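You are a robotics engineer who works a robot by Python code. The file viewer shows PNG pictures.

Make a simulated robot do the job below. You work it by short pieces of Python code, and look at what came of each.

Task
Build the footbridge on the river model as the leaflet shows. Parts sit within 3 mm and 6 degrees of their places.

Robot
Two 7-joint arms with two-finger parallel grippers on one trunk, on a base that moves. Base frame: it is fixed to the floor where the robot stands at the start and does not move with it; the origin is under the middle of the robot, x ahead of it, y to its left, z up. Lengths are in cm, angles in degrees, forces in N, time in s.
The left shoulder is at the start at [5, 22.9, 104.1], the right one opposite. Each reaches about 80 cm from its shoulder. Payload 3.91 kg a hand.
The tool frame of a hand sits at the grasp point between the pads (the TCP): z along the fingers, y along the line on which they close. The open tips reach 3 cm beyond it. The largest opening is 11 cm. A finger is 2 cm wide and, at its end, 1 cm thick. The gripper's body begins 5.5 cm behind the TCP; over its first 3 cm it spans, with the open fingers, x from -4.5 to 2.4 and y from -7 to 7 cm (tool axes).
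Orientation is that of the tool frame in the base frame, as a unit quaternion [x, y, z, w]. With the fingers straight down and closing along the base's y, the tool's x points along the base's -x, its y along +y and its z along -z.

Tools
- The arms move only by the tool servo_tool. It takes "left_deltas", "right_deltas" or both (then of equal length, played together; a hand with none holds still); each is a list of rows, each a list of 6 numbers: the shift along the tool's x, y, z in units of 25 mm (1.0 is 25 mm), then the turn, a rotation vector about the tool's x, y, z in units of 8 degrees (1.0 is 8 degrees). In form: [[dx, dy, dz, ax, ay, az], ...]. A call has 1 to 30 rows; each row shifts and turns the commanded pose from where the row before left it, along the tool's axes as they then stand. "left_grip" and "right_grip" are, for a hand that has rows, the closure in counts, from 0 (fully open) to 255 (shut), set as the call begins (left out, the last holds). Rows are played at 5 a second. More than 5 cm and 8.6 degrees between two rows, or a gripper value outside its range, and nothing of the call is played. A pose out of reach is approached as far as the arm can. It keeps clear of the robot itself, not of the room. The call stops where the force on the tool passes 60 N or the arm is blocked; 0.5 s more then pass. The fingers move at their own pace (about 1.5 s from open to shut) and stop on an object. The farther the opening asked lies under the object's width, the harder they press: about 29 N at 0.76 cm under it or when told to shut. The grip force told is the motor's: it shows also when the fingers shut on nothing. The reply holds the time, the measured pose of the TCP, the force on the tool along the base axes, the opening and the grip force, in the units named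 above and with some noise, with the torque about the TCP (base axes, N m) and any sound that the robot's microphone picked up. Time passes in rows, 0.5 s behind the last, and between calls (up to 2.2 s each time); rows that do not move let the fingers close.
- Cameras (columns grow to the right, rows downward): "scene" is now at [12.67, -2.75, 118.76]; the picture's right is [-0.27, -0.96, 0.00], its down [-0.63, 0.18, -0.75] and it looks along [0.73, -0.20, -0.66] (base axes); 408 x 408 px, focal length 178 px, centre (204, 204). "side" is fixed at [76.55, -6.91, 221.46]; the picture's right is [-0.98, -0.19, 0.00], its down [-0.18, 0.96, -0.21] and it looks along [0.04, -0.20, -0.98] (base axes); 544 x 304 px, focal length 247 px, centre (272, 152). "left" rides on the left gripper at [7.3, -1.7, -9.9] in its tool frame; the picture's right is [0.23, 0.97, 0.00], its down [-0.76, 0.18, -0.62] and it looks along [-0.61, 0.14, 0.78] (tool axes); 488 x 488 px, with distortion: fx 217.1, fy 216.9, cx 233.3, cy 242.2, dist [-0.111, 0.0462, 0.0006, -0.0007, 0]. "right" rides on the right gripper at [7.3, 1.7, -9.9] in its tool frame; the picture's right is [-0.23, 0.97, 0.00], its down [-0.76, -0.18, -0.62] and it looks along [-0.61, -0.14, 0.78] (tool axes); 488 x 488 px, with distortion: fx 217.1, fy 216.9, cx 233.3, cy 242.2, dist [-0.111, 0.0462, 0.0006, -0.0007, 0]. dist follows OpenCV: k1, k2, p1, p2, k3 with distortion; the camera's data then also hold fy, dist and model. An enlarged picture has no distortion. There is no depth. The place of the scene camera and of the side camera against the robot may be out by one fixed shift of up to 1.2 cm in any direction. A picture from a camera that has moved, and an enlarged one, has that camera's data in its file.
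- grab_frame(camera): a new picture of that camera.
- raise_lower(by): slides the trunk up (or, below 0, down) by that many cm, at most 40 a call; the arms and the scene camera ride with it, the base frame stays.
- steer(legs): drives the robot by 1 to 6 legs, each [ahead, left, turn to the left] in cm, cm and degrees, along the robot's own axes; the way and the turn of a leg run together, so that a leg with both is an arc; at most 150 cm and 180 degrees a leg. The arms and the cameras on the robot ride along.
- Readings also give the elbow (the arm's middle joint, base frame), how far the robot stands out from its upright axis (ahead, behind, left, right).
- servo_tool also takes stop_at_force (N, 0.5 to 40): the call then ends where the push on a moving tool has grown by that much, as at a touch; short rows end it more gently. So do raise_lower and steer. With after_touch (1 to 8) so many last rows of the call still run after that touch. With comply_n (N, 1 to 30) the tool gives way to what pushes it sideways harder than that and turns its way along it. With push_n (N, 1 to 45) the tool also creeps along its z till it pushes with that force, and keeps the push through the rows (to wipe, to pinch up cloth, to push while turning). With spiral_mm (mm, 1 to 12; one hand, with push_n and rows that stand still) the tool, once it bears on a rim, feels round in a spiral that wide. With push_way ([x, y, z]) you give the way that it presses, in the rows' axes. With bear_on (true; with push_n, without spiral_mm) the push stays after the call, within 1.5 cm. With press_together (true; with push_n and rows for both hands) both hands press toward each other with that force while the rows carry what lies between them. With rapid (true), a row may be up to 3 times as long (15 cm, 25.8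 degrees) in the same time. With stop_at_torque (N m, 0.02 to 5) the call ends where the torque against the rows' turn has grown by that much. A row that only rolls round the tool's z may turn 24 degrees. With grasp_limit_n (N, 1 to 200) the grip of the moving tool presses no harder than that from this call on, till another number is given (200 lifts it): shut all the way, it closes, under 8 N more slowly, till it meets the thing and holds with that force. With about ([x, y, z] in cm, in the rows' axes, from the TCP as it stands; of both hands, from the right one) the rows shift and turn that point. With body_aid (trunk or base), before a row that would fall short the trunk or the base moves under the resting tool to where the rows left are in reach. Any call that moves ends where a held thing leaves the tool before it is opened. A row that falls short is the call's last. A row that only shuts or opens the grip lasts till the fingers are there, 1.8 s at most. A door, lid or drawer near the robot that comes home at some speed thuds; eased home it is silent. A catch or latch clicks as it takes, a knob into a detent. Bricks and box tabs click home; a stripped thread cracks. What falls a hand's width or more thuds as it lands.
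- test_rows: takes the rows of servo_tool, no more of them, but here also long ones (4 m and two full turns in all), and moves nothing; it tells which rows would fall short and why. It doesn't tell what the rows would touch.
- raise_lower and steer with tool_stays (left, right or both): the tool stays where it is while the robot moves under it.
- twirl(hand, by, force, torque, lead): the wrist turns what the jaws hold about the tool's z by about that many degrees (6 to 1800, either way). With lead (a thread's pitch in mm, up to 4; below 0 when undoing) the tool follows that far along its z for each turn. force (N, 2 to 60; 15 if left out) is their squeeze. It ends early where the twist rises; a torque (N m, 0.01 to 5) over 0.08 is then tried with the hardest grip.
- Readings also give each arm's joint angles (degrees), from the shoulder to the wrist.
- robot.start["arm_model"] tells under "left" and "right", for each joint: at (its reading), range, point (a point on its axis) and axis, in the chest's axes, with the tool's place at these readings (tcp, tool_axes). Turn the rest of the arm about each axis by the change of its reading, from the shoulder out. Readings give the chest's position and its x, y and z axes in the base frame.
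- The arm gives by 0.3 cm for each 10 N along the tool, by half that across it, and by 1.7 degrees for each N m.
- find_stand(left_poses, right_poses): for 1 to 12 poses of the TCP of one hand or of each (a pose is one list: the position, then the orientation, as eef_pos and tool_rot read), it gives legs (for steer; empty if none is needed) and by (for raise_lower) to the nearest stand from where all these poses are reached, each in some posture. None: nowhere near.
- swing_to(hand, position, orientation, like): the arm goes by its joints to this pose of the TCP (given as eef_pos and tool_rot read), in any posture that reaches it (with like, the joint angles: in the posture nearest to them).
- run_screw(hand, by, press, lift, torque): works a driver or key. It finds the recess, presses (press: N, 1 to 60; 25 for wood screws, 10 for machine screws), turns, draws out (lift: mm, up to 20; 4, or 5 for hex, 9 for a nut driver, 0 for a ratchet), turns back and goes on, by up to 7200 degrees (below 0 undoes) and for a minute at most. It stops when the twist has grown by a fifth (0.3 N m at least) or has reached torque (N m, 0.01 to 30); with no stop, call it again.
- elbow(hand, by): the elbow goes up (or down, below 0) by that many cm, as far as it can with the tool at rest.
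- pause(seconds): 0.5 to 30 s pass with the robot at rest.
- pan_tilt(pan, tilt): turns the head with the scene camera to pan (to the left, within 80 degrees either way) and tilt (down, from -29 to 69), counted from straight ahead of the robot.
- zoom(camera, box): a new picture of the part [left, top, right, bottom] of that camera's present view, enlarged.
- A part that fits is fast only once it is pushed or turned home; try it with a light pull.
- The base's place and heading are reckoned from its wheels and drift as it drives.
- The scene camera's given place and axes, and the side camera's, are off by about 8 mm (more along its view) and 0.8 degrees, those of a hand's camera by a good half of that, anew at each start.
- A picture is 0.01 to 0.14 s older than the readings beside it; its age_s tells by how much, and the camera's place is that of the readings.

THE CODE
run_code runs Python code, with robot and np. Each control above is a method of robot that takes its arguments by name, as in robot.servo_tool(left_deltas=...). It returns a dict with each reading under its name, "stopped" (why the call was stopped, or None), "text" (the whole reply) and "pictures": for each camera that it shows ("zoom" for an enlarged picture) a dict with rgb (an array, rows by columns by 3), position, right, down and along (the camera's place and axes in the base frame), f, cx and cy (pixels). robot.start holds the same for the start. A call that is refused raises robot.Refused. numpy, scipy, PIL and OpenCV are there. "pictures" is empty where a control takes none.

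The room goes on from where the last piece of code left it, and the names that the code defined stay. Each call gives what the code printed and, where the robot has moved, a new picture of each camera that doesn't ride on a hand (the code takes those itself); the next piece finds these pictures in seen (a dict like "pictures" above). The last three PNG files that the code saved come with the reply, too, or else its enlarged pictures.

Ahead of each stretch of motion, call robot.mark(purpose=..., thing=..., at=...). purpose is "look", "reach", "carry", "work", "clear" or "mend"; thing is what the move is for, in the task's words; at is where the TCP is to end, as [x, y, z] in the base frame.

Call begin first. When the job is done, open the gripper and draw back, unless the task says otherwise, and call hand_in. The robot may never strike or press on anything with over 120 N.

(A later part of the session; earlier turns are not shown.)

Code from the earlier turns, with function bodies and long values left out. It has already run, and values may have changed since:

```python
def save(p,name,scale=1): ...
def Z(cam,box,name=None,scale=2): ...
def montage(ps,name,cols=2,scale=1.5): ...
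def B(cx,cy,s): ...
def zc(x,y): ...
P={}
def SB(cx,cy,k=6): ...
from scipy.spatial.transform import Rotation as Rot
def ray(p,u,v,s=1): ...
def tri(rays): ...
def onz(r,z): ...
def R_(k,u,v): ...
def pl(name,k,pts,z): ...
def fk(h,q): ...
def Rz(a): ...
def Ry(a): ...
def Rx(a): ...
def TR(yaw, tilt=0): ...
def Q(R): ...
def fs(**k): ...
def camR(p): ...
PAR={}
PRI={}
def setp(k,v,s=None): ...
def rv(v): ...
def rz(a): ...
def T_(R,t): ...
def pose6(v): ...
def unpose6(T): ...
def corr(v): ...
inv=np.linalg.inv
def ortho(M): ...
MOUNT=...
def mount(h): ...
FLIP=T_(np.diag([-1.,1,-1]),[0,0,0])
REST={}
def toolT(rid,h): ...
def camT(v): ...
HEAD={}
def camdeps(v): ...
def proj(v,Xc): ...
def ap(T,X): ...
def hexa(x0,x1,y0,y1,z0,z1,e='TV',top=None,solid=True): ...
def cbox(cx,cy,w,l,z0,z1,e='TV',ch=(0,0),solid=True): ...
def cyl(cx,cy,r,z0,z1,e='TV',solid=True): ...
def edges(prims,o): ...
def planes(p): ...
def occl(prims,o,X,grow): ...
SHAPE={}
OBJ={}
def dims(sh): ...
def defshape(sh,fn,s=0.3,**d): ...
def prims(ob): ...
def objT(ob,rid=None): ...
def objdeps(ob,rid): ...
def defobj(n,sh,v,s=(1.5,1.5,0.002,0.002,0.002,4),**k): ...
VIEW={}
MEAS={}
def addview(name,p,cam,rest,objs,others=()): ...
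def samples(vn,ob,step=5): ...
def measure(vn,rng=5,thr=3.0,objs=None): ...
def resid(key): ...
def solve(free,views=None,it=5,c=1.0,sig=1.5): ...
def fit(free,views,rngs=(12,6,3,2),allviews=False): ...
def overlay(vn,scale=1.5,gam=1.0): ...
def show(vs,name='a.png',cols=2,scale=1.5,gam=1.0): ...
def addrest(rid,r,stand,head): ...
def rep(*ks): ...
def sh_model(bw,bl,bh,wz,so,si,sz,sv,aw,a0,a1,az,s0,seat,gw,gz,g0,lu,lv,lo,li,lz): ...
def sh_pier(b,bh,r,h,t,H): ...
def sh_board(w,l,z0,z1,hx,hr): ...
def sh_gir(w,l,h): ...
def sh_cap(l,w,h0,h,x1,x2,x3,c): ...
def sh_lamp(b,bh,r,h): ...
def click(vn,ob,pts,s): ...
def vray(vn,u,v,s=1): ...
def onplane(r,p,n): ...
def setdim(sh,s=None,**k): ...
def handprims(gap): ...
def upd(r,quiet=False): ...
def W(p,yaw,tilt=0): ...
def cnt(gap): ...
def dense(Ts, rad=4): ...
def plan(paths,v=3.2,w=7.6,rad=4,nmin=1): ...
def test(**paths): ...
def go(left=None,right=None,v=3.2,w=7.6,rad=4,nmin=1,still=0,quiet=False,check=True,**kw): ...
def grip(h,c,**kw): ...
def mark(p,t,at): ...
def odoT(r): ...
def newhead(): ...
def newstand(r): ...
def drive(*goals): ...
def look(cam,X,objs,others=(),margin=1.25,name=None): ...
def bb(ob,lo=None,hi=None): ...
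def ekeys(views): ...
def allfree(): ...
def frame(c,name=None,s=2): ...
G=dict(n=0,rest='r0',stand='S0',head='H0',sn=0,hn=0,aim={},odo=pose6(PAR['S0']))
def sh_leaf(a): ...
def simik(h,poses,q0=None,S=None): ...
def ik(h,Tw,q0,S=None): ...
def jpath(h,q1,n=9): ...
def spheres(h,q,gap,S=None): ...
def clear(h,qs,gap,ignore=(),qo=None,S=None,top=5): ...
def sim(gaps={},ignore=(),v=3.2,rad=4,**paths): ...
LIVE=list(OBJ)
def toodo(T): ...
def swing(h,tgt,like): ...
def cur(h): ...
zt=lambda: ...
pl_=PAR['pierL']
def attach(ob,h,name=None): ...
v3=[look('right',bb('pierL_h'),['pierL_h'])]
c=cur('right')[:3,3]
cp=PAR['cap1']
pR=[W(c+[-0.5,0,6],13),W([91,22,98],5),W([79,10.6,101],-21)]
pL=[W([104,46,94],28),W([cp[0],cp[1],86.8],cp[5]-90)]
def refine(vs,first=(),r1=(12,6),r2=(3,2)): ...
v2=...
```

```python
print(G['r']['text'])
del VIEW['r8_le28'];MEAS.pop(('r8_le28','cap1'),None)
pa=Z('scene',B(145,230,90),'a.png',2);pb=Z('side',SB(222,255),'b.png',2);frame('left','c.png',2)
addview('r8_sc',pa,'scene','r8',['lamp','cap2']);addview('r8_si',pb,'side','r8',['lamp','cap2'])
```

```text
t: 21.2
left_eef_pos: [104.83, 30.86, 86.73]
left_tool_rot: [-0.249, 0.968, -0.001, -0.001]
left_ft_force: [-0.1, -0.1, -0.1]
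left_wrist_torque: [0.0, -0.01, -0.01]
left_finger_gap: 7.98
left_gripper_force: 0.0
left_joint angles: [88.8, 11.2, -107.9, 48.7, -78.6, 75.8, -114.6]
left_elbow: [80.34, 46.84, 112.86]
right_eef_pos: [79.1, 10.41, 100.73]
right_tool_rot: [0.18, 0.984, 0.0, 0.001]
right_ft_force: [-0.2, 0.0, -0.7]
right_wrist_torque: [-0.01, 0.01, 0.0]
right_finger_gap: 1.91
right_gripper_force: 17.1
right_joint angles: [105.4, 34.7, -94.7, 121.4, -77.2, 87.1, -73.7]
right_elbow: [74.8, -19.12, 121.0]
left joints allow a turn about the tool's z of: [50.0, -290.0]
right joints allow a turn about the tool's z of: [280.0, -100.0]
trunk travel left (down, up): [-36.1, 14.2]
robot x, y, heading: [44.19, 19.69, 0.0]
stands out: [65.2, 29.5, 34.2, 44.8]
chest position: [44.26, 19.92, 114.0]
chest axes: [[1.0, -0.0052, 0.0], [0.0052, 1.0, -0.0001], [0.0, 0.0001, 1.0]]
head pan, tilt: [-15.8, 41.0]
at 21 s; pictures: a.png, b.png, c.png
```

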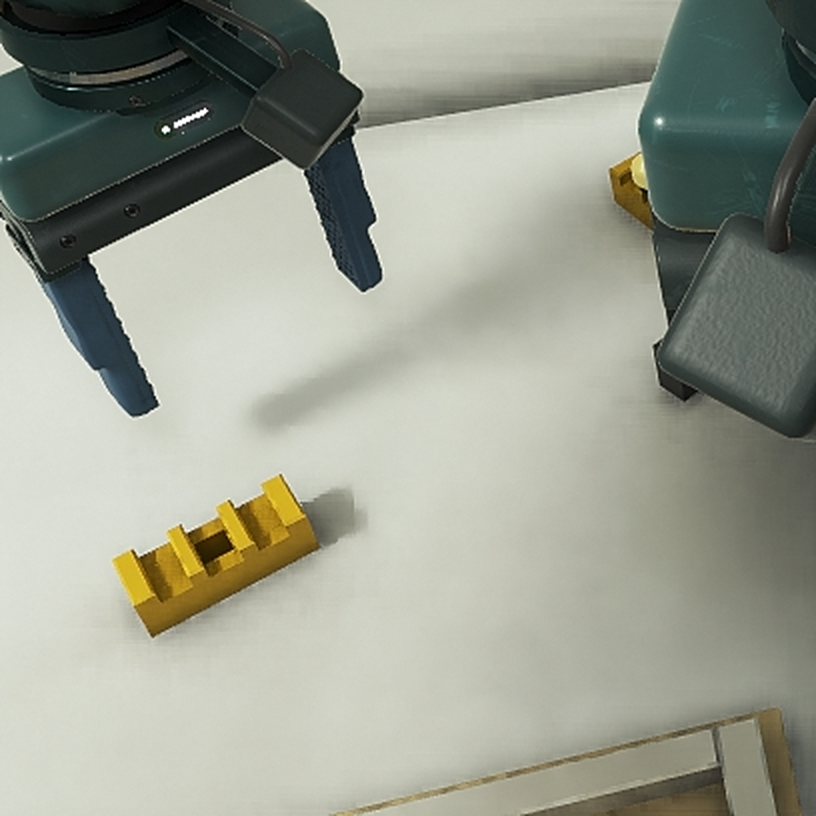

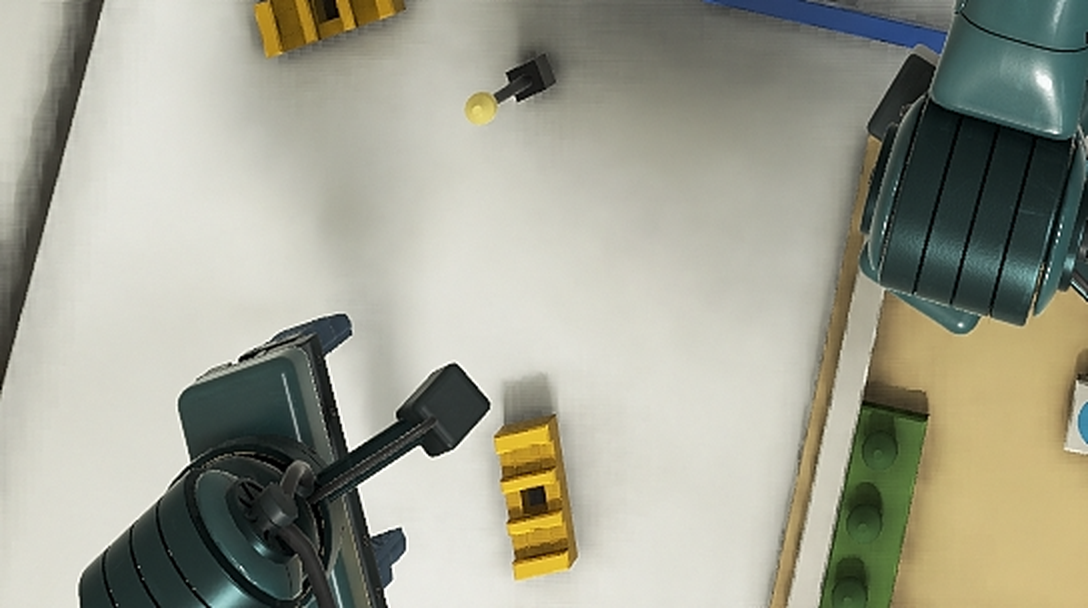

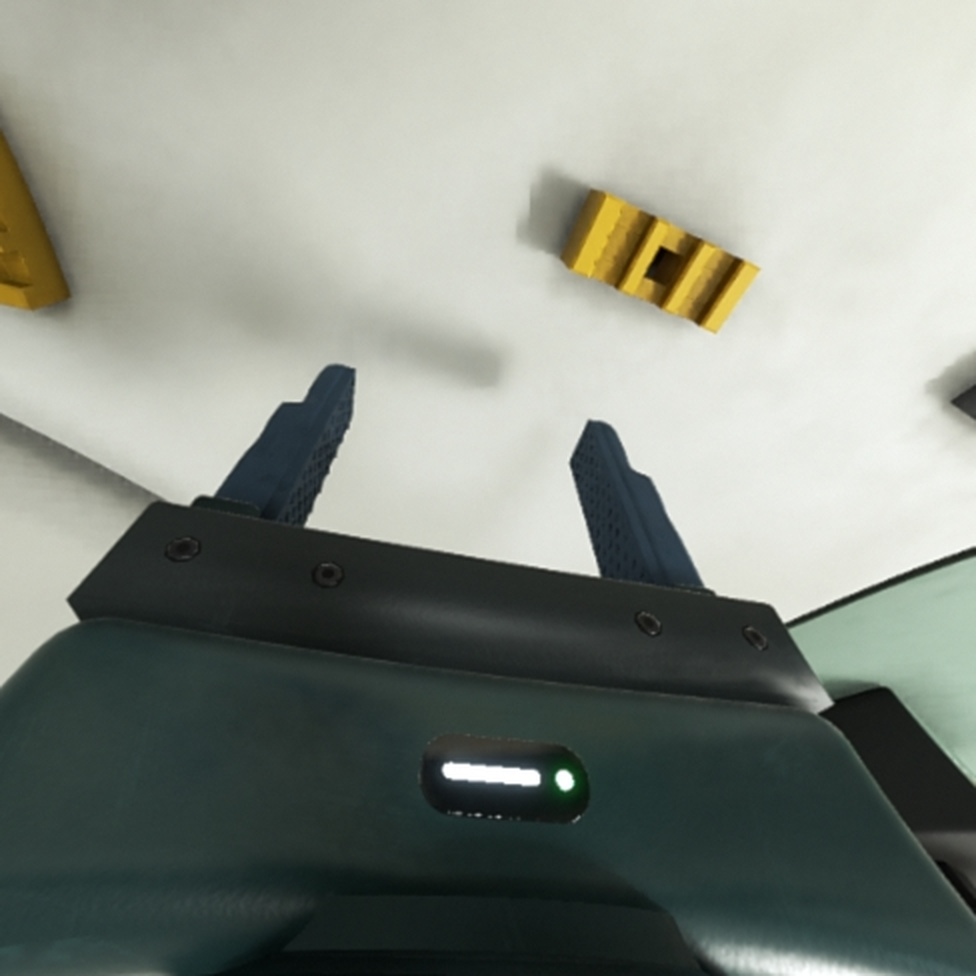

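```python
X=np.array([onz(vray('r8_si',*u,2),zt()+1.88) for u in [(495,433),(548,421),(567,570),(514,580)]]);d=X[2]+X[3]-X[0]-X[1]
defobj('cap1b','cap',[*X.mean(0)[:2],0,0,0,np.degrees(np.arctan2(d[1],d[0]))]);print(PAR['cap1b'])
LIVE.remove('cap1');LIVE.append('cap1b')
VIEW['r8_sc']['objs']=['cap1b'];VIEW['r8_si']['objs']+=['cap1b']
print(fit(['cap1b'],['r8_sc','r8_si'],rngs=(5,3,2)))
v2=refine([look('left',bb('cap1b'),['cap1b']),look('left',bb('cap2'),['cap2'])])
rep('cap1b','m_left','d_cap',*ekeys(v2));show(v2+['r8_sc'],'a.png',3,1.2)
cp=PAR['cap1b'];pL=[W([cp[0],cp[1],86.6],cp[5]-90),W([cp[0],cp[1],zt()+3.3],cp[5]-90)]
sim(left=pL,rad=1,v=2)
```

```text
[ 97.0557  32.4708   0.       0.       0.     110.8416]
(122, 0.13)
(442, 0.278) (9809, 0.177) [('r8_le31', 0.11), ('r8_le32', 0.12)]
cap1b [ 97.023  32.537   0.      0.      0.    112.195] sd [0.134 0.124 0.002 0.002 0.002 0.137]
m_left [ 0.121 -0.064 -0.375  0.87  -0.289  0.258] sd [0.065 0.053 0.075 0.055 0.067 0.091]
d_cap l=5.986(0.008) w=2.389(0.005) h0=1.298(0.300) h=1.876(0.008) x1=0.594(0.003) x2=1.156(0.010) x3=2.239(0.009) c=0.003(0.009)
e_r8_left [ 0.017  0.018  0.018  0.057 -0.023  0.027] sd [0.037 0.035 0.037 0.055 0.066 0.053]
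left 2 [102.7  31.4  86.7] q [  90.   16. -109.   58.  -80.   74. -111.] elb [ 80.  49. 114.] err 0.000
left 5 [97.7 32.4 86.6] q [  93.   24. -111.   77.  -83.   72. -105.] elb [ 79.  54. 115.] err 0.000
left 8 [97.  32.5 83.3] q [  90.   24. -112.   77.  -85.   68. -105.] elb [ 79.  54. 113.] err 0.000
  clear left [('table', (0.2, 'finger', 8)), ('cap1b', (0.4, 'finger', 6)), ('lamp', (7.2, 'cam', 0)), ('wallB', (10.1, 'box', 0)), ('cap2', (10.2, 'body', 0))]
8 every row is in reach
at 21 s; pictures: scene, side, a.png
```

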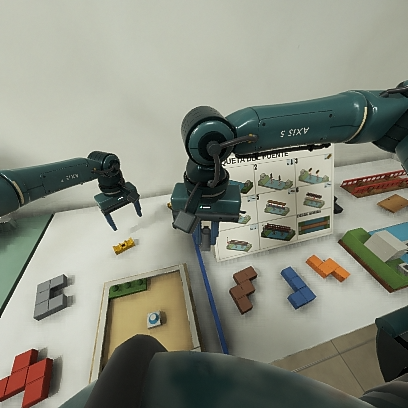

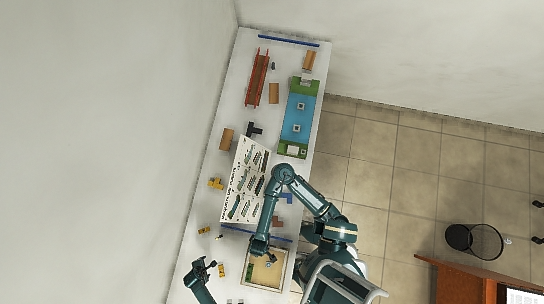

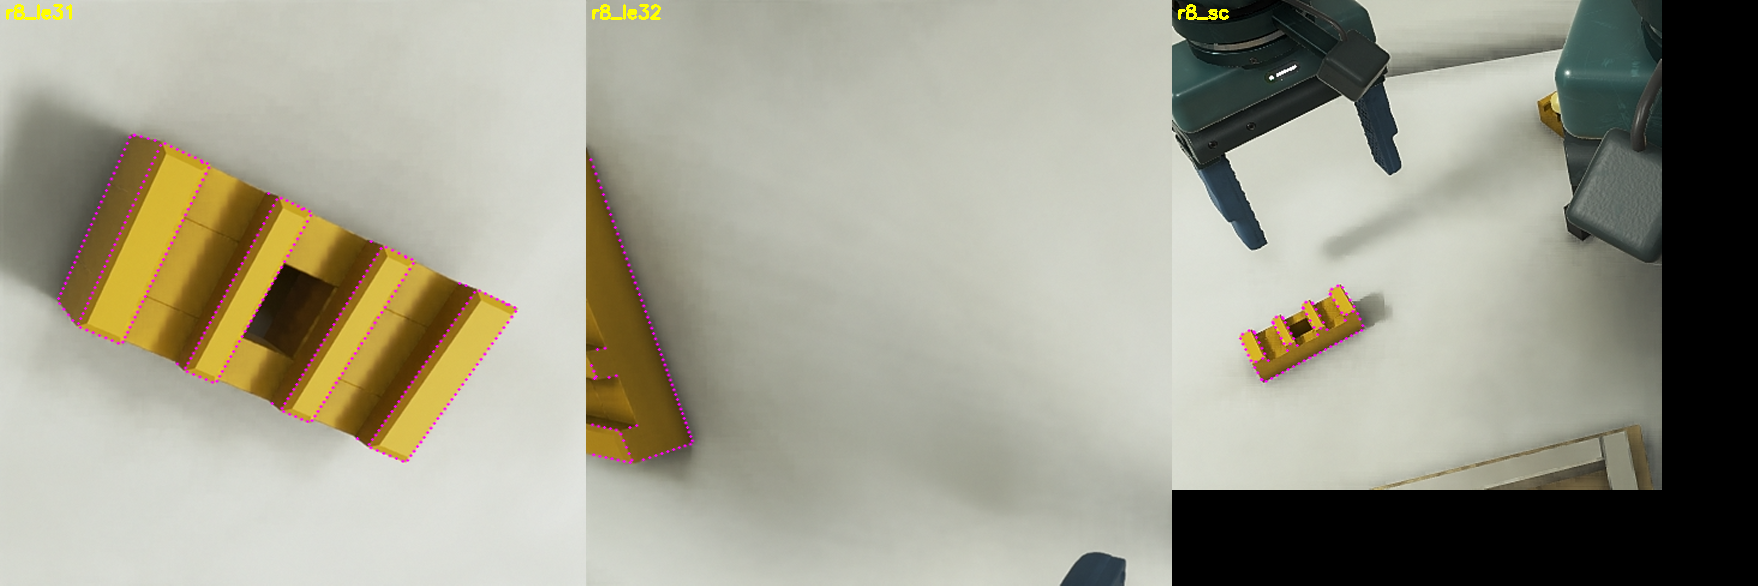

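```python
mark('reach','pier cap',pL[-1])
r=go(left=pL,rad=1,v=2)
v2=[look('left',bb('cap1b'),['cap1b'])];print(fit(ekeys(v2),v2,rngs=(12,6,3)));rep(*ekeys(v2))
def rel(ob,h): return np.round(unpose6(inv(cur(h)@FLIP)@objT(ob,G['rest'])),3)
print(rel('cap1b','left'));show(v2,'a.png',1,2)
```

```text
r9 t 23.1 stopped None chest [44.36, 19.91, 114.16] {"left joints allow a turn about the tool's z of": [60.0, -280.0]}
  left [96.99 32.31 83.1  -0.01 -0.21 22.16] read [97.14, 32.45, 83.19] F [0.7, 0.9, 0.3] gap 7.98 0.0 elb [78.54, 53.4, 113.61] q [90.1, 23.5, -113.1, 77.3, -84.8, 67.5, -104.7]
  right [ 79.13  10.6  100.7   -0.07  -0.27 -20.73] read [79.13, 10.43, 100.72] F [-0.3, -0.4, -0.1] gap 1.91 17.2 elb [75.18, -19.36, 120.87] q [105.2, 34.6, -94.9, 121.4, -77.6, 86.9, -73.7]
  miss left [-0.04 -0.22 -0.18] [ 0.07 -0.2  -0.03]
(338, 0.108)
e_r9_left [-0.081  0.091 -0.172  0.007 -0.013 -0.06 ] sd [0.006 0.003 0.01  0.064 0.067 0.052]
[ 0.025  0.105 -3.293  0.223 -0.018 89.975]
at 23 s; pictures: scene, side, a.png
```

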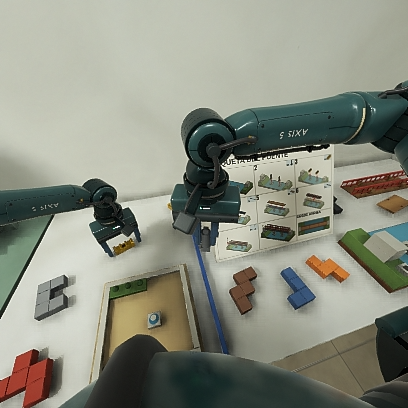

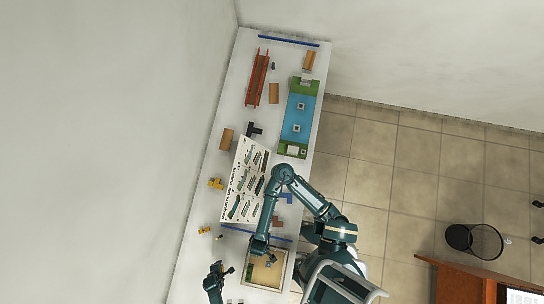

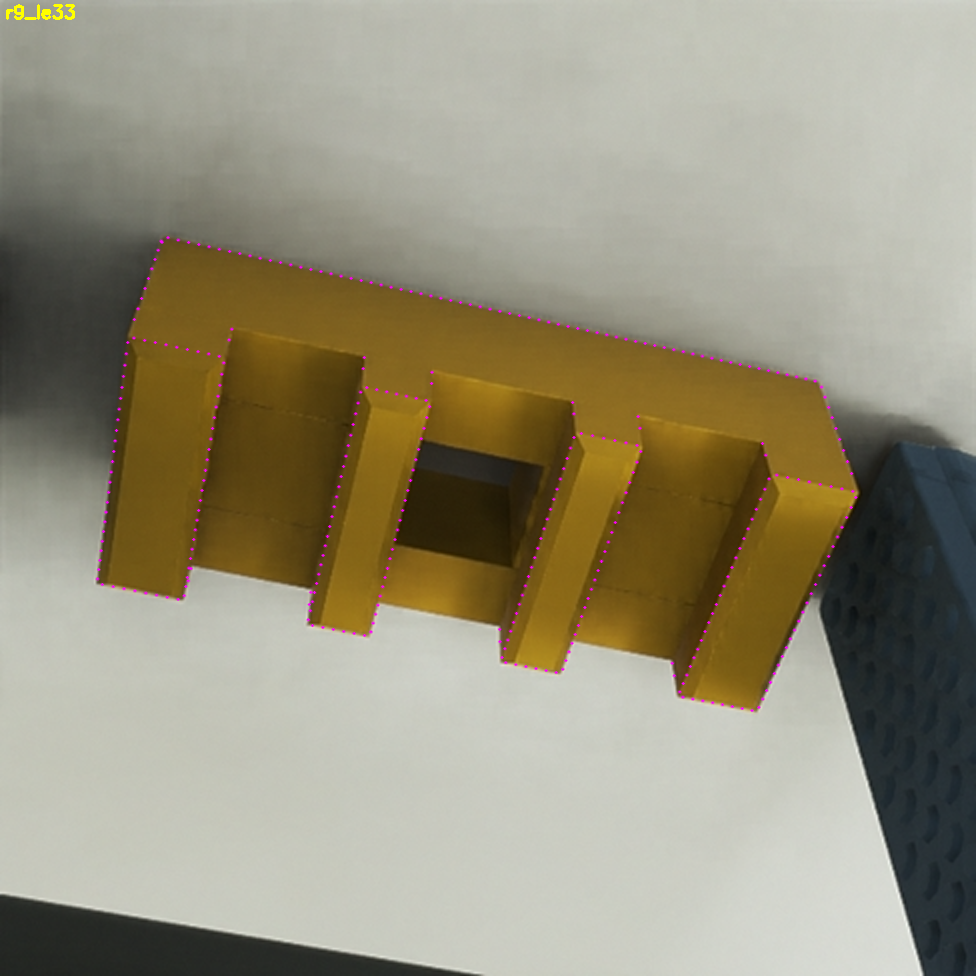

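```python
G_r9=G['rest'];hc=attach('cap1b','left','cap1_h')
r=grip('left',255,grasp_limit_n=20)
def sh_cap(l,w,h0,h,x1,x2,x3,c):
    L=[cbox(0,0,l,w,0,h0,'VB')]
    for s in(-1,1):
        for a,b,ca,cb in[(x1,x2,0,c),(x3,l/2,c,0)]:
            x=sorted([s*a,s*b]);y=sorted([s*(a+ca),s*(b-cb)])
            L+=[hexa(x[0],x[1],-w/2,w/2,h0,h-.2,'V'),hexa(x[0],x[1],-w/2,w/2,h-.2,h,'T',(y[0],y[1],-w/2,w/2))]
    L+=[cbox(0,0,2*x1-.1,w,0,h0,'X',solid=False)]+[cbox(s*1.7,0,1.0,w,0,h0,'X',solid=False) for s in(-1,1)]
    return L
SHAPE['cap']['fn']=sh_cap
v3=[look('left',bb('cap1_h'),['cap1_h'])];print(fit(['cap1_h'],v3,rngs=(12,6,3,2)));rep('cap1_h')
for rid in REST:
    r=REST[rid]['r']
    for h in('left','right'):
        vv=[v for v in VIEW.values() if v['rest']==rid and v['cam']==h]
        if not vv:continue
        Tc=vv[0]['T0']@inv(MOUNT[h]);Tr=T_(Rot.from_quat(r[h+'_tool_rot']).as_matrix(),r[h+'_eef_pos']);Tf=T_(ortho(np.array(r['chest axes']).T),r['chest position'])@REST[rid][h];Tv=toolT(rid,h)
        print(rid,h,'cam-vis',np.round(unpose6(Tc@FLIP)-unpose6(Tv@FLIP),2),'read-vis',np.round(unpose6(Tr@FLIP)-unpose6(Tv@FLIP),2),'fk-vis',np.round(unpose6(Tf@FLIP)-unpose6(Tv@FLIP),2))
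show(v3,'a.png',1,2)
```

```text
cap1_h [ 0.0247  0.1051 -3.2931  0.223  -0.0182 89.9749]
r10 t 24.6 stopped None chest [44.36, 19.91, 114.16] {'left_mean force': [-0.06, 0.13, 0.09], 'right_mean force': [0.07, 0.16, -0.27], "left joints allow a turn about the tool's z of": [60.0, -280.0]}
  left [97.04 32.35 83.11 -0.01 -0.25 22.25] read [97.15, 32.45, 83.21] F [-0.1, -0.9, 0.3] gap 5.96 16.9 elb [78.54, 53.4, 113.61] q [90.1, 23.5, -113.1, 77.2, -84.8, 67.5, -104.7]
  right [ 79.13  10.6  100.7   -0.07  -0.27 -20.73] read [79.13, 10.43, 100.72] F [-0.6, -0.3, -0.1] gap 1.91 17.1 elb [75.18, -19.36, 120.87] q [105.2, 34.6, -94.9, 121.4, -77.6, 86.9, -73.7]
(235, 0.145)
cap1_h [-0.036 -0.056 -3.216  0.099 -0.135 89.995] sd [0.012 0.015 0.022 0.203 0.446 0.228]
r0 left cam-vis [-0.03 -0.02 -0.09  0.    0.04 -0.03] read-vis [ 0.03 -0.03  0.15  0.01  0.04  0.01] fk-vis [-0.01  0.08  0.    0.02  0.02  0.  ]
r0 right cam-vis [-0.16  0.07  0.18 -0.01  0.05  0.05] read-vis [ 0.02  0.07 -0.    0.06  0.    0.05] fk-vis [-0.01  0.07 -0.    0.03  0.01  0.01]
r2 left cam-vis [ 0.15 -0.12 -0.16 -0.05 -0.02  0.04] read-vis [-0.02 -0.11 -0.08 -0.11 -0.04 -0.04] fk-vis [-0.01 -0.02 -0.07 -0.06 -0.04  0.03]
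r2 right cam-vis [-0.05  0.11  0.01 -0.    0.02  0.13] read-vis [ 0.17 -0.11 -0.02 -0.07 -0.07  0.04] fk-vis [ 0.03  0.01 -0.11  0.01 -0.03  0.04]
r4 left cam-vis [ 0.11 -0.15 -0.07  0.07  0.01  0.07] read-vis [ 0.19 -0.03 -0.03  0.14  0.05  0.11] fk-vis [ 0.    0.16  0.07  0.04 -0.03  0.06]
r4 right cam-vis [ 0.02  0.11 -0.01 -0.06  0.07  0.08] read-vis [ 0.2   0.   -0.09 -0.1   0.03 -0.11] fk-vis [ 0.07  0.15  0.04 -0.01 -0.01  0.02]
r5 right cam-vis [ 0.02  0.01 -0.   -0.01 -0.08  0.17] read-vis [ 0.21  0.16 -0.23 -0.11 -0.13  0.1 ] fk-vis [-0.03  0.04 -0.06  0.   -0.01  0.07]
r7 right cam-vis [ 0.    0.15 -0.15 -0.01  0.05  0.17] read-vis [ 0.11 -0.   -0.04 -0.04 -0.12  0.18] fk-vis [ 0.    0.02 -0.12  0.02 -0.01  0.05]
r8 left cam-vis [ 0.16 -0.13 -0.23  0.09 -0.07  0.06] read-vis [ 0.15 -0.1  -0.07 -0.08  0.    0.06] fk-vis [ 0.03  0.02 -0.1   0.07  0.01  0.08]
r8 right cam-vis [ 0.12  0.08 -0.09 -0.03 -0.19  0.13] read-vis [ 0.02 -0.15 -0.18  0.11  0.06  0.08] fk-vis [ 0.02  0.   -0.13  0.02 -0.    0.05]
r9 left cam-vis [ 0.18 -0.17 -0.2   0.09 -0.03  0.04] read-vis [ 0.11  0.02 -0.09 -0.05 -0.11  0.04] fk-vis [ 0.06 -0.1  -0.13  0.03  0.   -0.01]
r10 left cam-vis [ 0.17 -0.1  -0.02  0.09 -0.03  0.01] read-vis [ 0.11  0.1   0.1  -0.06 -0.09  0.01] fk-vis [ 0.11  0.02  0.04  0.02 -0.02  0.05]
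at 25 s; pictures: scene, side, a.png
```

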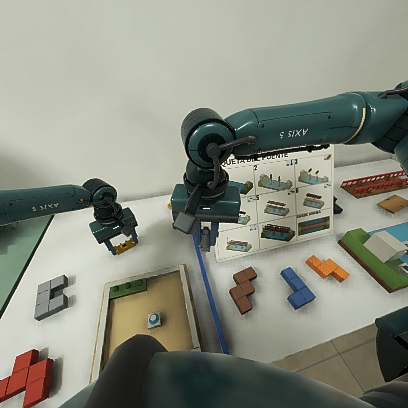

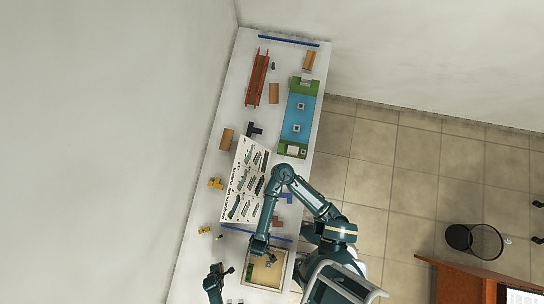

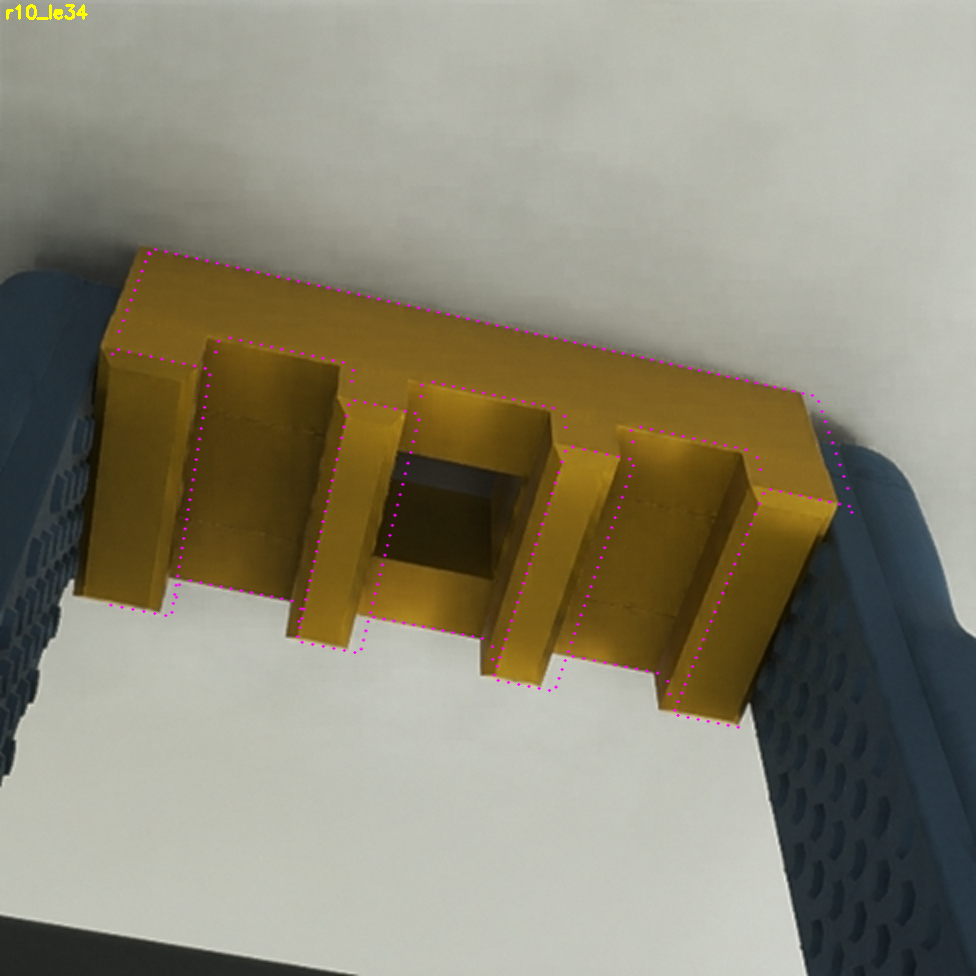

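```python
lib4=r'''
def avgT(Ts): return T_(ortho(np.mean([T[:3,:3] for T in Ts],0)),np.mean([T[:3,3] for T in Ts],0))
def fixrest(rid,odo,Tcam):
    d=REST[rid];r=d['r']
    for h in('left','right'):
        t,R,J,_=fk(h,d['q'][h])
        Ts=[T_(ortho(np.array(r['chest axes']).T),r['chest position'])@T_(ortho(R),t),T_(Rot.from_quat(r[h+'_tool_rot']).as_matrix(),r[h+'_eef_pos'])]
        if Tcam.get(h) is not None:Ts.append(Tcam[h]@inv(MOUNT[h]))
        d[h]=inv(odo)@avgT(Ts);setp('e_%s_%s'%(rid,h),np.zeros(6),[.06]*3+[.06]*3)
    setp('e_%s_scene'%rid,np.zeros(6),[.08]*3+[.03]*3)
def upd(r,quiet=False):
    G['n']+=1;rid='r%d'%G['n'];addrest(rid,r,G['stand'],G['head']);G['rest']=rid;G['r']=r
    Tc={}
    for h in('left','right'):
        p=frame(h);Tc[h]=T_(camR(p),p['position'])
    fixrest(rid,G['odo'],Tc)
    print(rid,'t',r['t'],'stopped',r['stopped'],'chest',r['chest position'],{k:v for k,v in r.items() if k not in robot.start and k!='pictures' and 'allow a turn' not in k})
    if not quiet:
        for h in('left','right'):
            print(' ',h,np.round(unpose6(cur(h)@FLIP),2),'F',r[h+'_ft_force'],'gap',r[h+'_finger_gap'],r[h+'_gripper_force'],'elb',np.round(r[h+'_elbow']),'q',np.round(r[h+'_joint angles']))
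    return r
def camT(v):
    c=v['cam']
    if c in('left','right'): return toolT(v['rest'],c)@mount(c)
    if c=='side': return v['T0']@corr(PAR['m_side'])
    hd=REST[v['rest']]['head']
    return HEAD[hd]@corr(PAR[hd])@corr(PAR['e_%s_scene'%v['rest']])
def camdeps(v):
    c=v['cam']
    if c in('left','right'): return [REST[v['rest']]['stand'],'m_'+c,'e_%s_%s'%(v['rest'],c)]
    return ['m_side'] if c=='side' else [REST[v['rest']]['head'],'e_%s_scene'%v['rest']]
def ekeys(views): return sorted({'e_%s_%s'%(VIEW[v]['rest'],h) for v in views for h in [VIEW[v]['cam']]+[OBJ[o].get('held') for o in VIEW[v]['objs']] if h in('left','right','scene')})
from scipy.ndimage import gaussian_filter
def coarse(vn,rng=20,objs=None):
    v=VIEW[vn];img=np.sqrt(v['rgb'].astype(np.float32)*255);gx=gaussian_filter(img,(1.2,1.2,0),order=(0,1,0));gy=gaussian_filter(img,(1.2,1.2,0),order=(1,0,0));H,Wd=img.shape[:2];out=[]
    for ob in objs or v['objs']:
        MEAS.pop((vn,ob),None);s=samples(vn,ob)
        if s is None or len(s[0])<12:continue
        I,TT,u,d=s;n=np.c_[-d[:,1],d[:,0]];sh=np.stack(np.meshgrid(np.arange(-rng,rng+1),np.arange(-rng,rng+1)),-1).reshape(-1,2)
        p=np.floor(u[None]+sh[:,None]).astype(int);x=np.clip(p[...,0],0,Wd-1);y=np.clip(p[...,1],0,H-1)
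        g=np.linalg.norm(gx[y,x]*n[None,:,0,None]+gy[y,x]*n[None,:,1,None],axis=2)
        sc=np.sqrt(np.minimum(g,25)).mean(1)*(1-0.12*(np.linalg.norm(sh,axis=1)/rng)**2);b=sh[sc.argmax()];out.append((ob,b.tolist()))
        MEAS[(vn,ob)]=dict(I=I,t=TT,m=u+b,n=n,w=np.ones(len(I))*.3)
    return out
def stat(v):
    o=[]
    for ob in VIEW[v]['objs']:
        s=samples(v,ob)
        if s is None:continue
        r=resid((v,ob)) if (v,ob) in MEAS else np.array([9.]);o.append('%s %d/%d %.2f'%(ob,(np.abs(r)<1).sum(),len(s[0]),np.median(np.abs(r))))
    return v+': '+', '.join(o)
def refine(vs,first=(),rng=20,glob=True,r1=(5,3)):
    vs=[v for v in vs if v];fr=ekeys(vs)+list(first)
    if rng:
        for v in vs:coarse(v,rng)
        solve(fr,vs,c=4)
    fit(fr,vs,rngs=r1)
    if glob: fit(allfree(),vs,rngs=(3,2),allviews=True)
    else: fit(fr,vs,rngs=(2,2))
    for v in vs:print('  ',stat(v))
    return vs
def attach(ob,h,name=None):
    name=name or ob+'_h';v=unpose6(inv(cur(h)@FLIP)@objT(ob,G['rest']));print(name,v);v[1]=0
    defobj(name,OBJ[ob]['shape'],v,(.15,.04,.08,1,1,1.5),held=h)
    if ob in LIVE:LIVE.remove(ob)
    return name
'''
open('lib4.py','w').write(lib4);exec(lib4)
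for rid in REST:
    if rid=='r1':continue
    Tc={v['cam']:v['T0'] for v in VIEW.values() if v['rest']==rid}
    fixrest(rid,pose6(PAR['S0']) if rid=='r0' else G['odo'],Tc)
defshape('none',lambda a:[],a=(0,.001))
for h,k1,k2,pp in [('left','fl1','fl2',[((592,130),(909-732,81)),((592,303),(833-732,225))]),('right','fr1','fr2',[((567,57),(831-732,92)),((651,210),(826-732,283))])]:
    defobj('fing_'+h,'none',np.zeros(6),(.03,.03,.08,.2,.2,.2),held=h)
    for j,k in enumerate((k1,k2)):
        addview('F'+k,P[k],h,'r0',[]);click('F'+k,'fing_'+h,[((-0.96,(2*j-1)*5.55,-2.98),pp[0][j]),((0.96,(2*j-1)*5.55,-2.98),pp[1][j])],1.5)
    PRI['m_'+h]=(np.zeros(6),np.array([.5,.5,.5,.6,.6,.6]))
for k in('pierL_h','cap1_h'):PRI[k][0][1]=0;PRI[k][1][1]=0.04
refine(v3+v2,['cap1_h']);print(fit(allfree(),[v for v in VIEW if VIEW[v]['objs']],rngs=(2,),allviews=True))
rep('m_left','m_right','fing_left','fing_right','cap1_h','pierL_h','zt','S2','model','d_cap','d_pier','d_gir','d_lamp');rep(*ekeys(VIEW))
show(v3,'a.png',1,1.5)
```

```text
r10_le34: cap1_h 336/370 0.13
   r9_le33: cap1b 381/418 0.09
(10728, 0.172)
m_left [ 0.169  0.104 -0.4    0.884 -0.3    0.255] sd [0.032 0.029 0.047 0.053 0.061 0.077]
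m_right [-0.328 -0.069  0.556 -0.01  -0.216 -0.337] sd [0.032 0.03  0.048 0.049 0.059 0.073]
fing_left [ 0.004 -0.002  0.001  0.074 -0.016 -0.086] sd [0.027 0.024 0.048 0.166 0.191 0.12 ]
fing_right [-0.001  0.004 -0.012  0.069 -0.012 -0.076] sd [0.027 0.023 0.048 0.167 0.19  0.114]
cap1_h [-0.033  0.004 -3.307  0.428  0.032 89.936] sd [0.032 0.024 0.047 0.202 0.229 0.145]
pierL_h [ 0.075 -0.017 -5.375 -0.144 -0.183  0.085] sd [0.031 0.025 0.048 0.069 0.122 0.199]
zt [79.951] sd [0.084]
S2 [ 44.26   20.05  114.127   0.01    0.003  -0.246] sd [0.103 0.095 0.08  0.037 0.041 0.07 ]
model [ 70.711 -58.678   0.      0.      0.     -0.944] sd [0.094 0.084 0.002 0.002 0.002 0.088]
d_cap l=5.992(0.008) w=2.390(0.004) h0=1.353(0.007) h=1.876(0.006) x1=0.594(0.002) x2=1.154(0.006) x3=2.243(0.006) c=-0.000(0.005)
d_pier b=2.008(0.005) bh=1.304(0.012) r=1.000(0.002) h=5.529(0.014) t=1.010(0.004) H=6.658(0.014)
d_gir w=0.902(0.007) l=39.983(0.075) h=1.765(0.011)
d_lamp b=1.401(0.008) bh=2.339(0.021) r=0.249(0.004) h=10.400(0.001)
e_r0_left [ 0.012 -0.017  0.007  0.006 -0.011  0.017] sd [0.051 0.051 0.052 0.049 0.052 0.051]
e_r0_right [-0.017  0.006 -0.005  0.024 -0.018 -0.004] sd [0.052 0.051 0.052 0.049 0.054 0.052]
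e_r0_scene [-0.001  0.002 -0.     0.    -0.     0.   ] sd [0.08 0.08 0.08 0.03 0.03 0.03]
e_r10_left [ 0.  0.  0.  0. -0. -0.] sd [0.06 0.06 0.06 0.06 0.06 0.06]
e_r2_left [-0.002  0.033 -0.017 -0.026  0.027 -0.006] sd [0.044 0.042 0.044 0.048 0.051 0.046]
e_r2_right [-0.013  0.011 -0.003 -0.004  0.003  0.008] sd [0.048 0.045 0.045 0.041 0.048 0.039]
e_r2_scene [-0.011 -0.006 -0.012  0.    -0.005 -0.004] sd [0.056 0.054 0.071 0.029 0.028 0.029]
e_r4_left [ 0.019 -0.014  0.021 -0.005  0.004  0.008] sd [0.04  0.039 0.045 0.055 0.057 0.055]
e_r4_right [ 0.043 -0.04  -0.01  -0.015 -0.01  -0.038] sd [0.041 0.037 0.044 0.049 0.049 0.04 ]
e_r5_right [-0.008  0.     0.009 -0.008  0.022  0.038] sd [0.035 0.034 0.039 0.042 0.046 0.039]
e_r5_scene [-0.016  0.022  0.004 -0.002  0.002  0.004] sd [0.056 0.054 0.073 0.029 0.028 0.029]
e_r7_right [ 0.  0.  0. -0.  0. -0.] sd [0.06 0.06 0.06 0.06 0.06 0.06]
e_r8_left [-0.031 -0.001  0.002  0.019 -0.016  0.017] sd [0.033 0.033 0.034 0.05  0.057 0.046]
e_r8_right [-0.  0. -0.  0.  0.  0.] sd [0.06 0.06 0.06 0.06 0.06 0.06]
e_r8_scene [ 0.019 -0.01   0.01   0.002  0.003 -0.   ] sd [0.059 0.056 0.074 0.029 0.029 0.03 ]
e_r9_left [-0.004 -0.001 -0.011  0.008 -0.007 -0.024] sd [0.033 0.032 0.035 0.057 0.058 0.053]
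at 25 s; pictures: a.png
```

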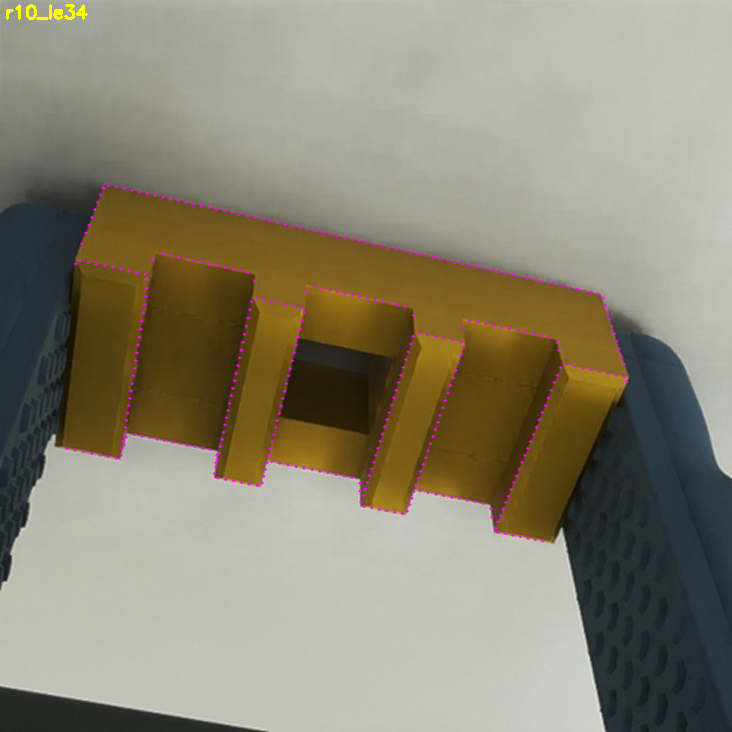

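```python
def drive(*goals):
    v=PAR[G['stand']];c=np.array([v[0],v[1],v[5]]);legs=[]
    for g in goals:
        th=g[2]-c[2];d=(rz(-c[2]-th/2)@[g[0]-c[0],g[1]-c[1],0])[:2]/np.sinc(th/360);legs.append([round(float(d[0]),1),round(float(d[1]),1),round(float(th),1)]);c=np.array(g,float)
    print('legs',legs);r=newstand(robot.steer(legs=legs));print('stand',PAR[G['stand']]);return r
c=cur('left')[:3,3];pL=[W(c+[0,0,6],22),W([81,40,100],45)]
sim(left=pL)
mark('carry','pier cap',pL[-1]);r=go(left=pL,v=3.5)
mark('carry','pier',[70.8,-51.7,87]);r=drive((35,-55,20))
v2=[look('right',bb('model',(-8,-10,0),(8,10,3)),['model'],['pierL_h']),look('scene',bb('model',(-8,0,0),(8,24,11)),['model'],['pierL_h']),look('scene',bb('model',(-8,-24,0),(8,0,11)),['model'],['pierL_h'])]
show([v for v in v2 if v],'a.png',3,1.2)
```

```text
left 3 [96.  33.  89.7] q [  97.   27. -111.   84.  -81.   73. -102.] elb [ 78.  55. 117.] err 0.000
left 6 [88.8 36.4 94.8] q [ 106.   40. -111.  106.  -81.   77.  -83.] elb [ 73.  61. 120.] err 0.000
left 10 [ 81.  40. 100.] q [ 116.   54. -110.  124.  -77.   83.  -68.] elb [ 68.  67. 122.] err 0.001
  clear left [('table', (0.2, 'finger', 0)), ('lamp', (9.3, 'body', 1)), ('otherarm', (11.5, 'cam', 6)), ('girL', (14.3, 'cam', 0)), ('cap2', (15.0, 'body', 0))]
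10 every row is in reach
r11 t 27.0 stopped None chest [44.29, 19.98, 114.03] {}
  left [81.07 40.25 99.95 -0.18  0.05 44.8 ] F [0.1, -0.5, 0.0] gap 5.96 16.7 elb [ 67.  67. 122.] q [ 116.   55. -110.  124.  -77.   83.  -68.]
  right [ 79.07  10.77 100.94  -0.    -0.18 -20.68] F [1.2, 0.0, -0.4] gap 1.91 16.7 elb [ 75. -19. 121.] q [105.  35. -95. 122. -77.  87. -74.]
  miss left [ 0.07  0.25 -0.05] [-0.17 -0.09 -0.2 ]
legs [[-22.1, -72.7, 20.2]]
r12 t 33.7 stopped None chest [36.07, -54.6, 114.1] {}
  left [ 62.93 -22.32  99.99  -0.12   0.11  66.05] F [0.0, 0.1, -0.6] gap 5.96 17.2 elb [ 41.  -3. 122.] q [ 116.   54. -110.  124.  -77.   83.  -69.]
  right [ 71.75 -50.48 100.89  -0.02  -0.24   0.68] F [0.4, 0.2, 0.2] gap 1.91 17.3 elb [ 79. -80. 121.] q [105.  35. -95. 121. -77.  87. -74.]
stand [ 36.0327 -54.4858 114.1737   0.       0.      21.0797]
at 34 s; pictures: scene, side, a.png
```

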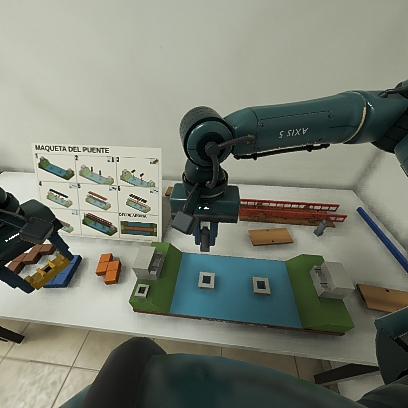

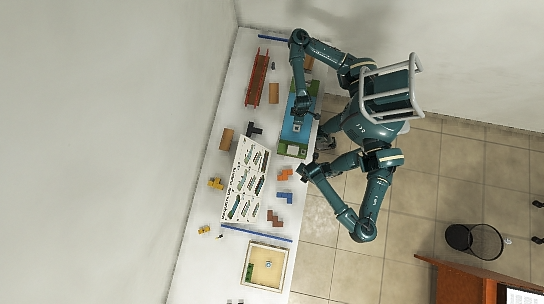

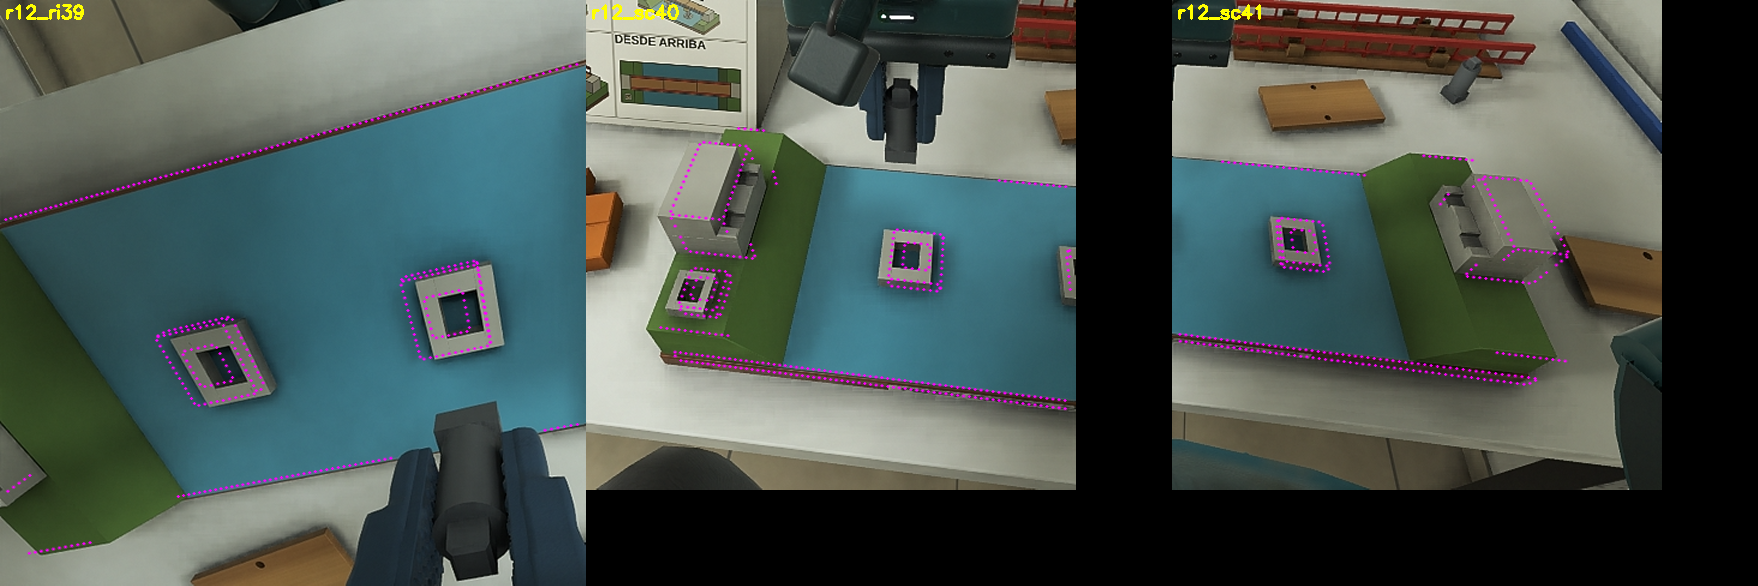

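```python
def newhead():
    G['hn']+=1;k='H%d'%G['hn'];p=robot.grab_frame(camera='scene')['pictures']['scene']
    HEAD[k]=pose6(PAR[G['stand']])@inv(G['odo'])@T_(camR(p),p['position']);setp(k,PAR['H0'],[1.5]*6);G['head']=k
PRI[G['head']][1][:]=1.5
VIEW[v2[2]]['objs']+=['boardM','pierR']
v2=refine(v2,[G['stand'],G['head']],rng=25);rep(G['stand'],'model','d_model',*ekeys(v2))
def place(ob,loc):
    # tool pose that puts held ob at loc (pose in model frame)
    return objT('model')@pose6(np.array(loc,float))@inv(pose6(PAR[ob]))@FLIP
def inmodel(ob): return np.round(unpose6(inv(objT('model'))@objT(ob,G['rest'])),3)
dm=dims('model')
pR=[place('pierL_h',[0,dm['sv'],dm['sz']+0.6,0,0,0])]
sim(right=pR)
r=go(right=pR,still=1)
v3=refine([look('right',np.r_[bb('pierL_h'),bb('model',(-2,5,1.7),(2,9,3))],['pierL_h','model'],margin=1.1),look('right',bb('model',(-2,-9,1.7),(2,-5,3)),['model']),
   look('scene',np.r_[bb('pierL_h'),bb('model',(-2,5,1.7),(2,9,3))],['pierL_h','model'])],['pierL_h'])
print(inmodel('pierL_h'));rep('pierL_h','d_model',*ekeys(v3));show(v3,'a.png',3,1.3,.8)
```

```text
r12_ri39: model 291/358 0.08
   r12_sc40: model 301/380 0.21
   r12_sc41: model 223/283 0.21, boardM 72/77 0.09, pierR 39/47 0.21
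S3 [ 35.852 -55.018 114.168   0.009   0.013  20.743] sd [0.104 0.119 0.089 0.048 0.049 0.095]
model [ 70.696 -58.667   0.      0.      0.     -0.97 ] sd [0.093 0.083 0.002 0.002 0.002 0.087]
d_model bw=16.653(0.022) bl=47.811(0.063) bh=1.695(0.010) wz=1.720(0.300) so=4.007(0.011) si=2.064(0.016) sz=2.927(0.011) sv=7.004(0.012) aw=5.971(0.015) a0=20.063(0.030) a1=23.794(0.033) az=11.231(0.017) s0=18.625(0.030) seat=8.550(0.300) gw=16.560(0.028) gz=6.015(0.015) g0=15.000(0.300) lu=-5.959(0.014) lv=21.190(0.031) lo=2.593(0.013) li=1.457(0.022) lz=7.221(0.018)
e_r12_right [ 0.    -0.001  0.001 -0.006  0.022  0.   ] sd [0.06  0.06  0.058 0.057 0.059 0.06 ]
e_r12_scene [0.001 0.    0.001 0.    0.    0.   ] sd [0.08 0.08 0.08 0.03 0.03 0.03]
right 2 [ 71.4 -51.3  97.7] q [102.  35. -98. 123. -82.  84. -72.] elb [ 79. -80. 120.] err 0.000
right 4 [ 71.  -51.5  92.1] q [  96.   34. -103.  124.  -91.   79.  -69.] elb [ 79. -80. 117.] err 0.000
right 6 [ 70.8 -51.7  88.9] q [  93.   34. -106.  123.  -96.   76.  -68.] elb [ 79. -80. 115.] err 0.001
  clear right [('model', (2.9, 'finger', 6)), ('table', (5.8, 'finger', 6)), ('boardM', (12.3, 'body', 6)), ('leaf', (13.1, 'finger', 6)), ('otherarm', (13.6, 'cam', 0))]
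6 every row is in reach
r13 t 35.3 stopped None chest [36.09, -54.64, 114.1] {}
  left [ 62.96 -23.04  99.97  -0.1    0.11  65.74] F [-0.2, 0.1, -0.4] gap 5.96 16.9 elb [ 41.  -3. 122.] q [ 116.   54. -110.  124.  -77.   83.  -68.]
  right [ 70.93 -51.75  88.89   0.29  -0.04  -1.23] F [0.4, -0.2, -0.4] gap 1.91 17.3 elb [ 79. -79. 115.] q [  94.   34. -106.  123.  -96.   76.  -68.]
  miss right [ 0.17 -0.09  0.03] [ 0.15 -0.21 -0.18]
   r13_ri42: pierL_h 142/197 0.18, model 131/170 0.07
   r13_ri43: model 298/387 0.07
   r13_sc44: model 5/5 0.09
[ 0.096  6.993  3.518  0.147 -0.197 -0.174]
pierL_h [ 0.077 -0.016 -5.374 -0.127 -0.168  0.09 ] sd [0.031 0.024 0.048 0.061 0.114 0.18 ]
d_model bw=16.656(0.022) bl=47.810(0.062) bh=1.696(0.010) wz=1.720(0.300) so=3.999(0.007) si=2.078(0.006) sz=2.924(0.011) sv=7.002(0.011) aw=5.971(0.015) a0=20.062(0.029) a1=23.793(0.032) az=11.228(0.017) s0=18.623(0.030) seat=8.550(0.300) gw=16.559(0.027) gz=6.012(0.015) g0=15.000(0.300) lu=-5.959(0.014) lv=21.189(0.030) lo=2.593(0.013) li=1.457(0.022) lz=7.219(0.018)
e_r13_right [0.045 0.03  0.015 0.008 0.009 0.003] sd [0.044 0.044 0.045 0.05  0.054 0.047]
e_r13_scene [-0.001  0.013 -0.004 -0.002 -0.     0.   ] sd [0.08  0.063 0.079 0.029 0.03  0.03 ]
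at 35 s; pictures: scene, side, a.png
```

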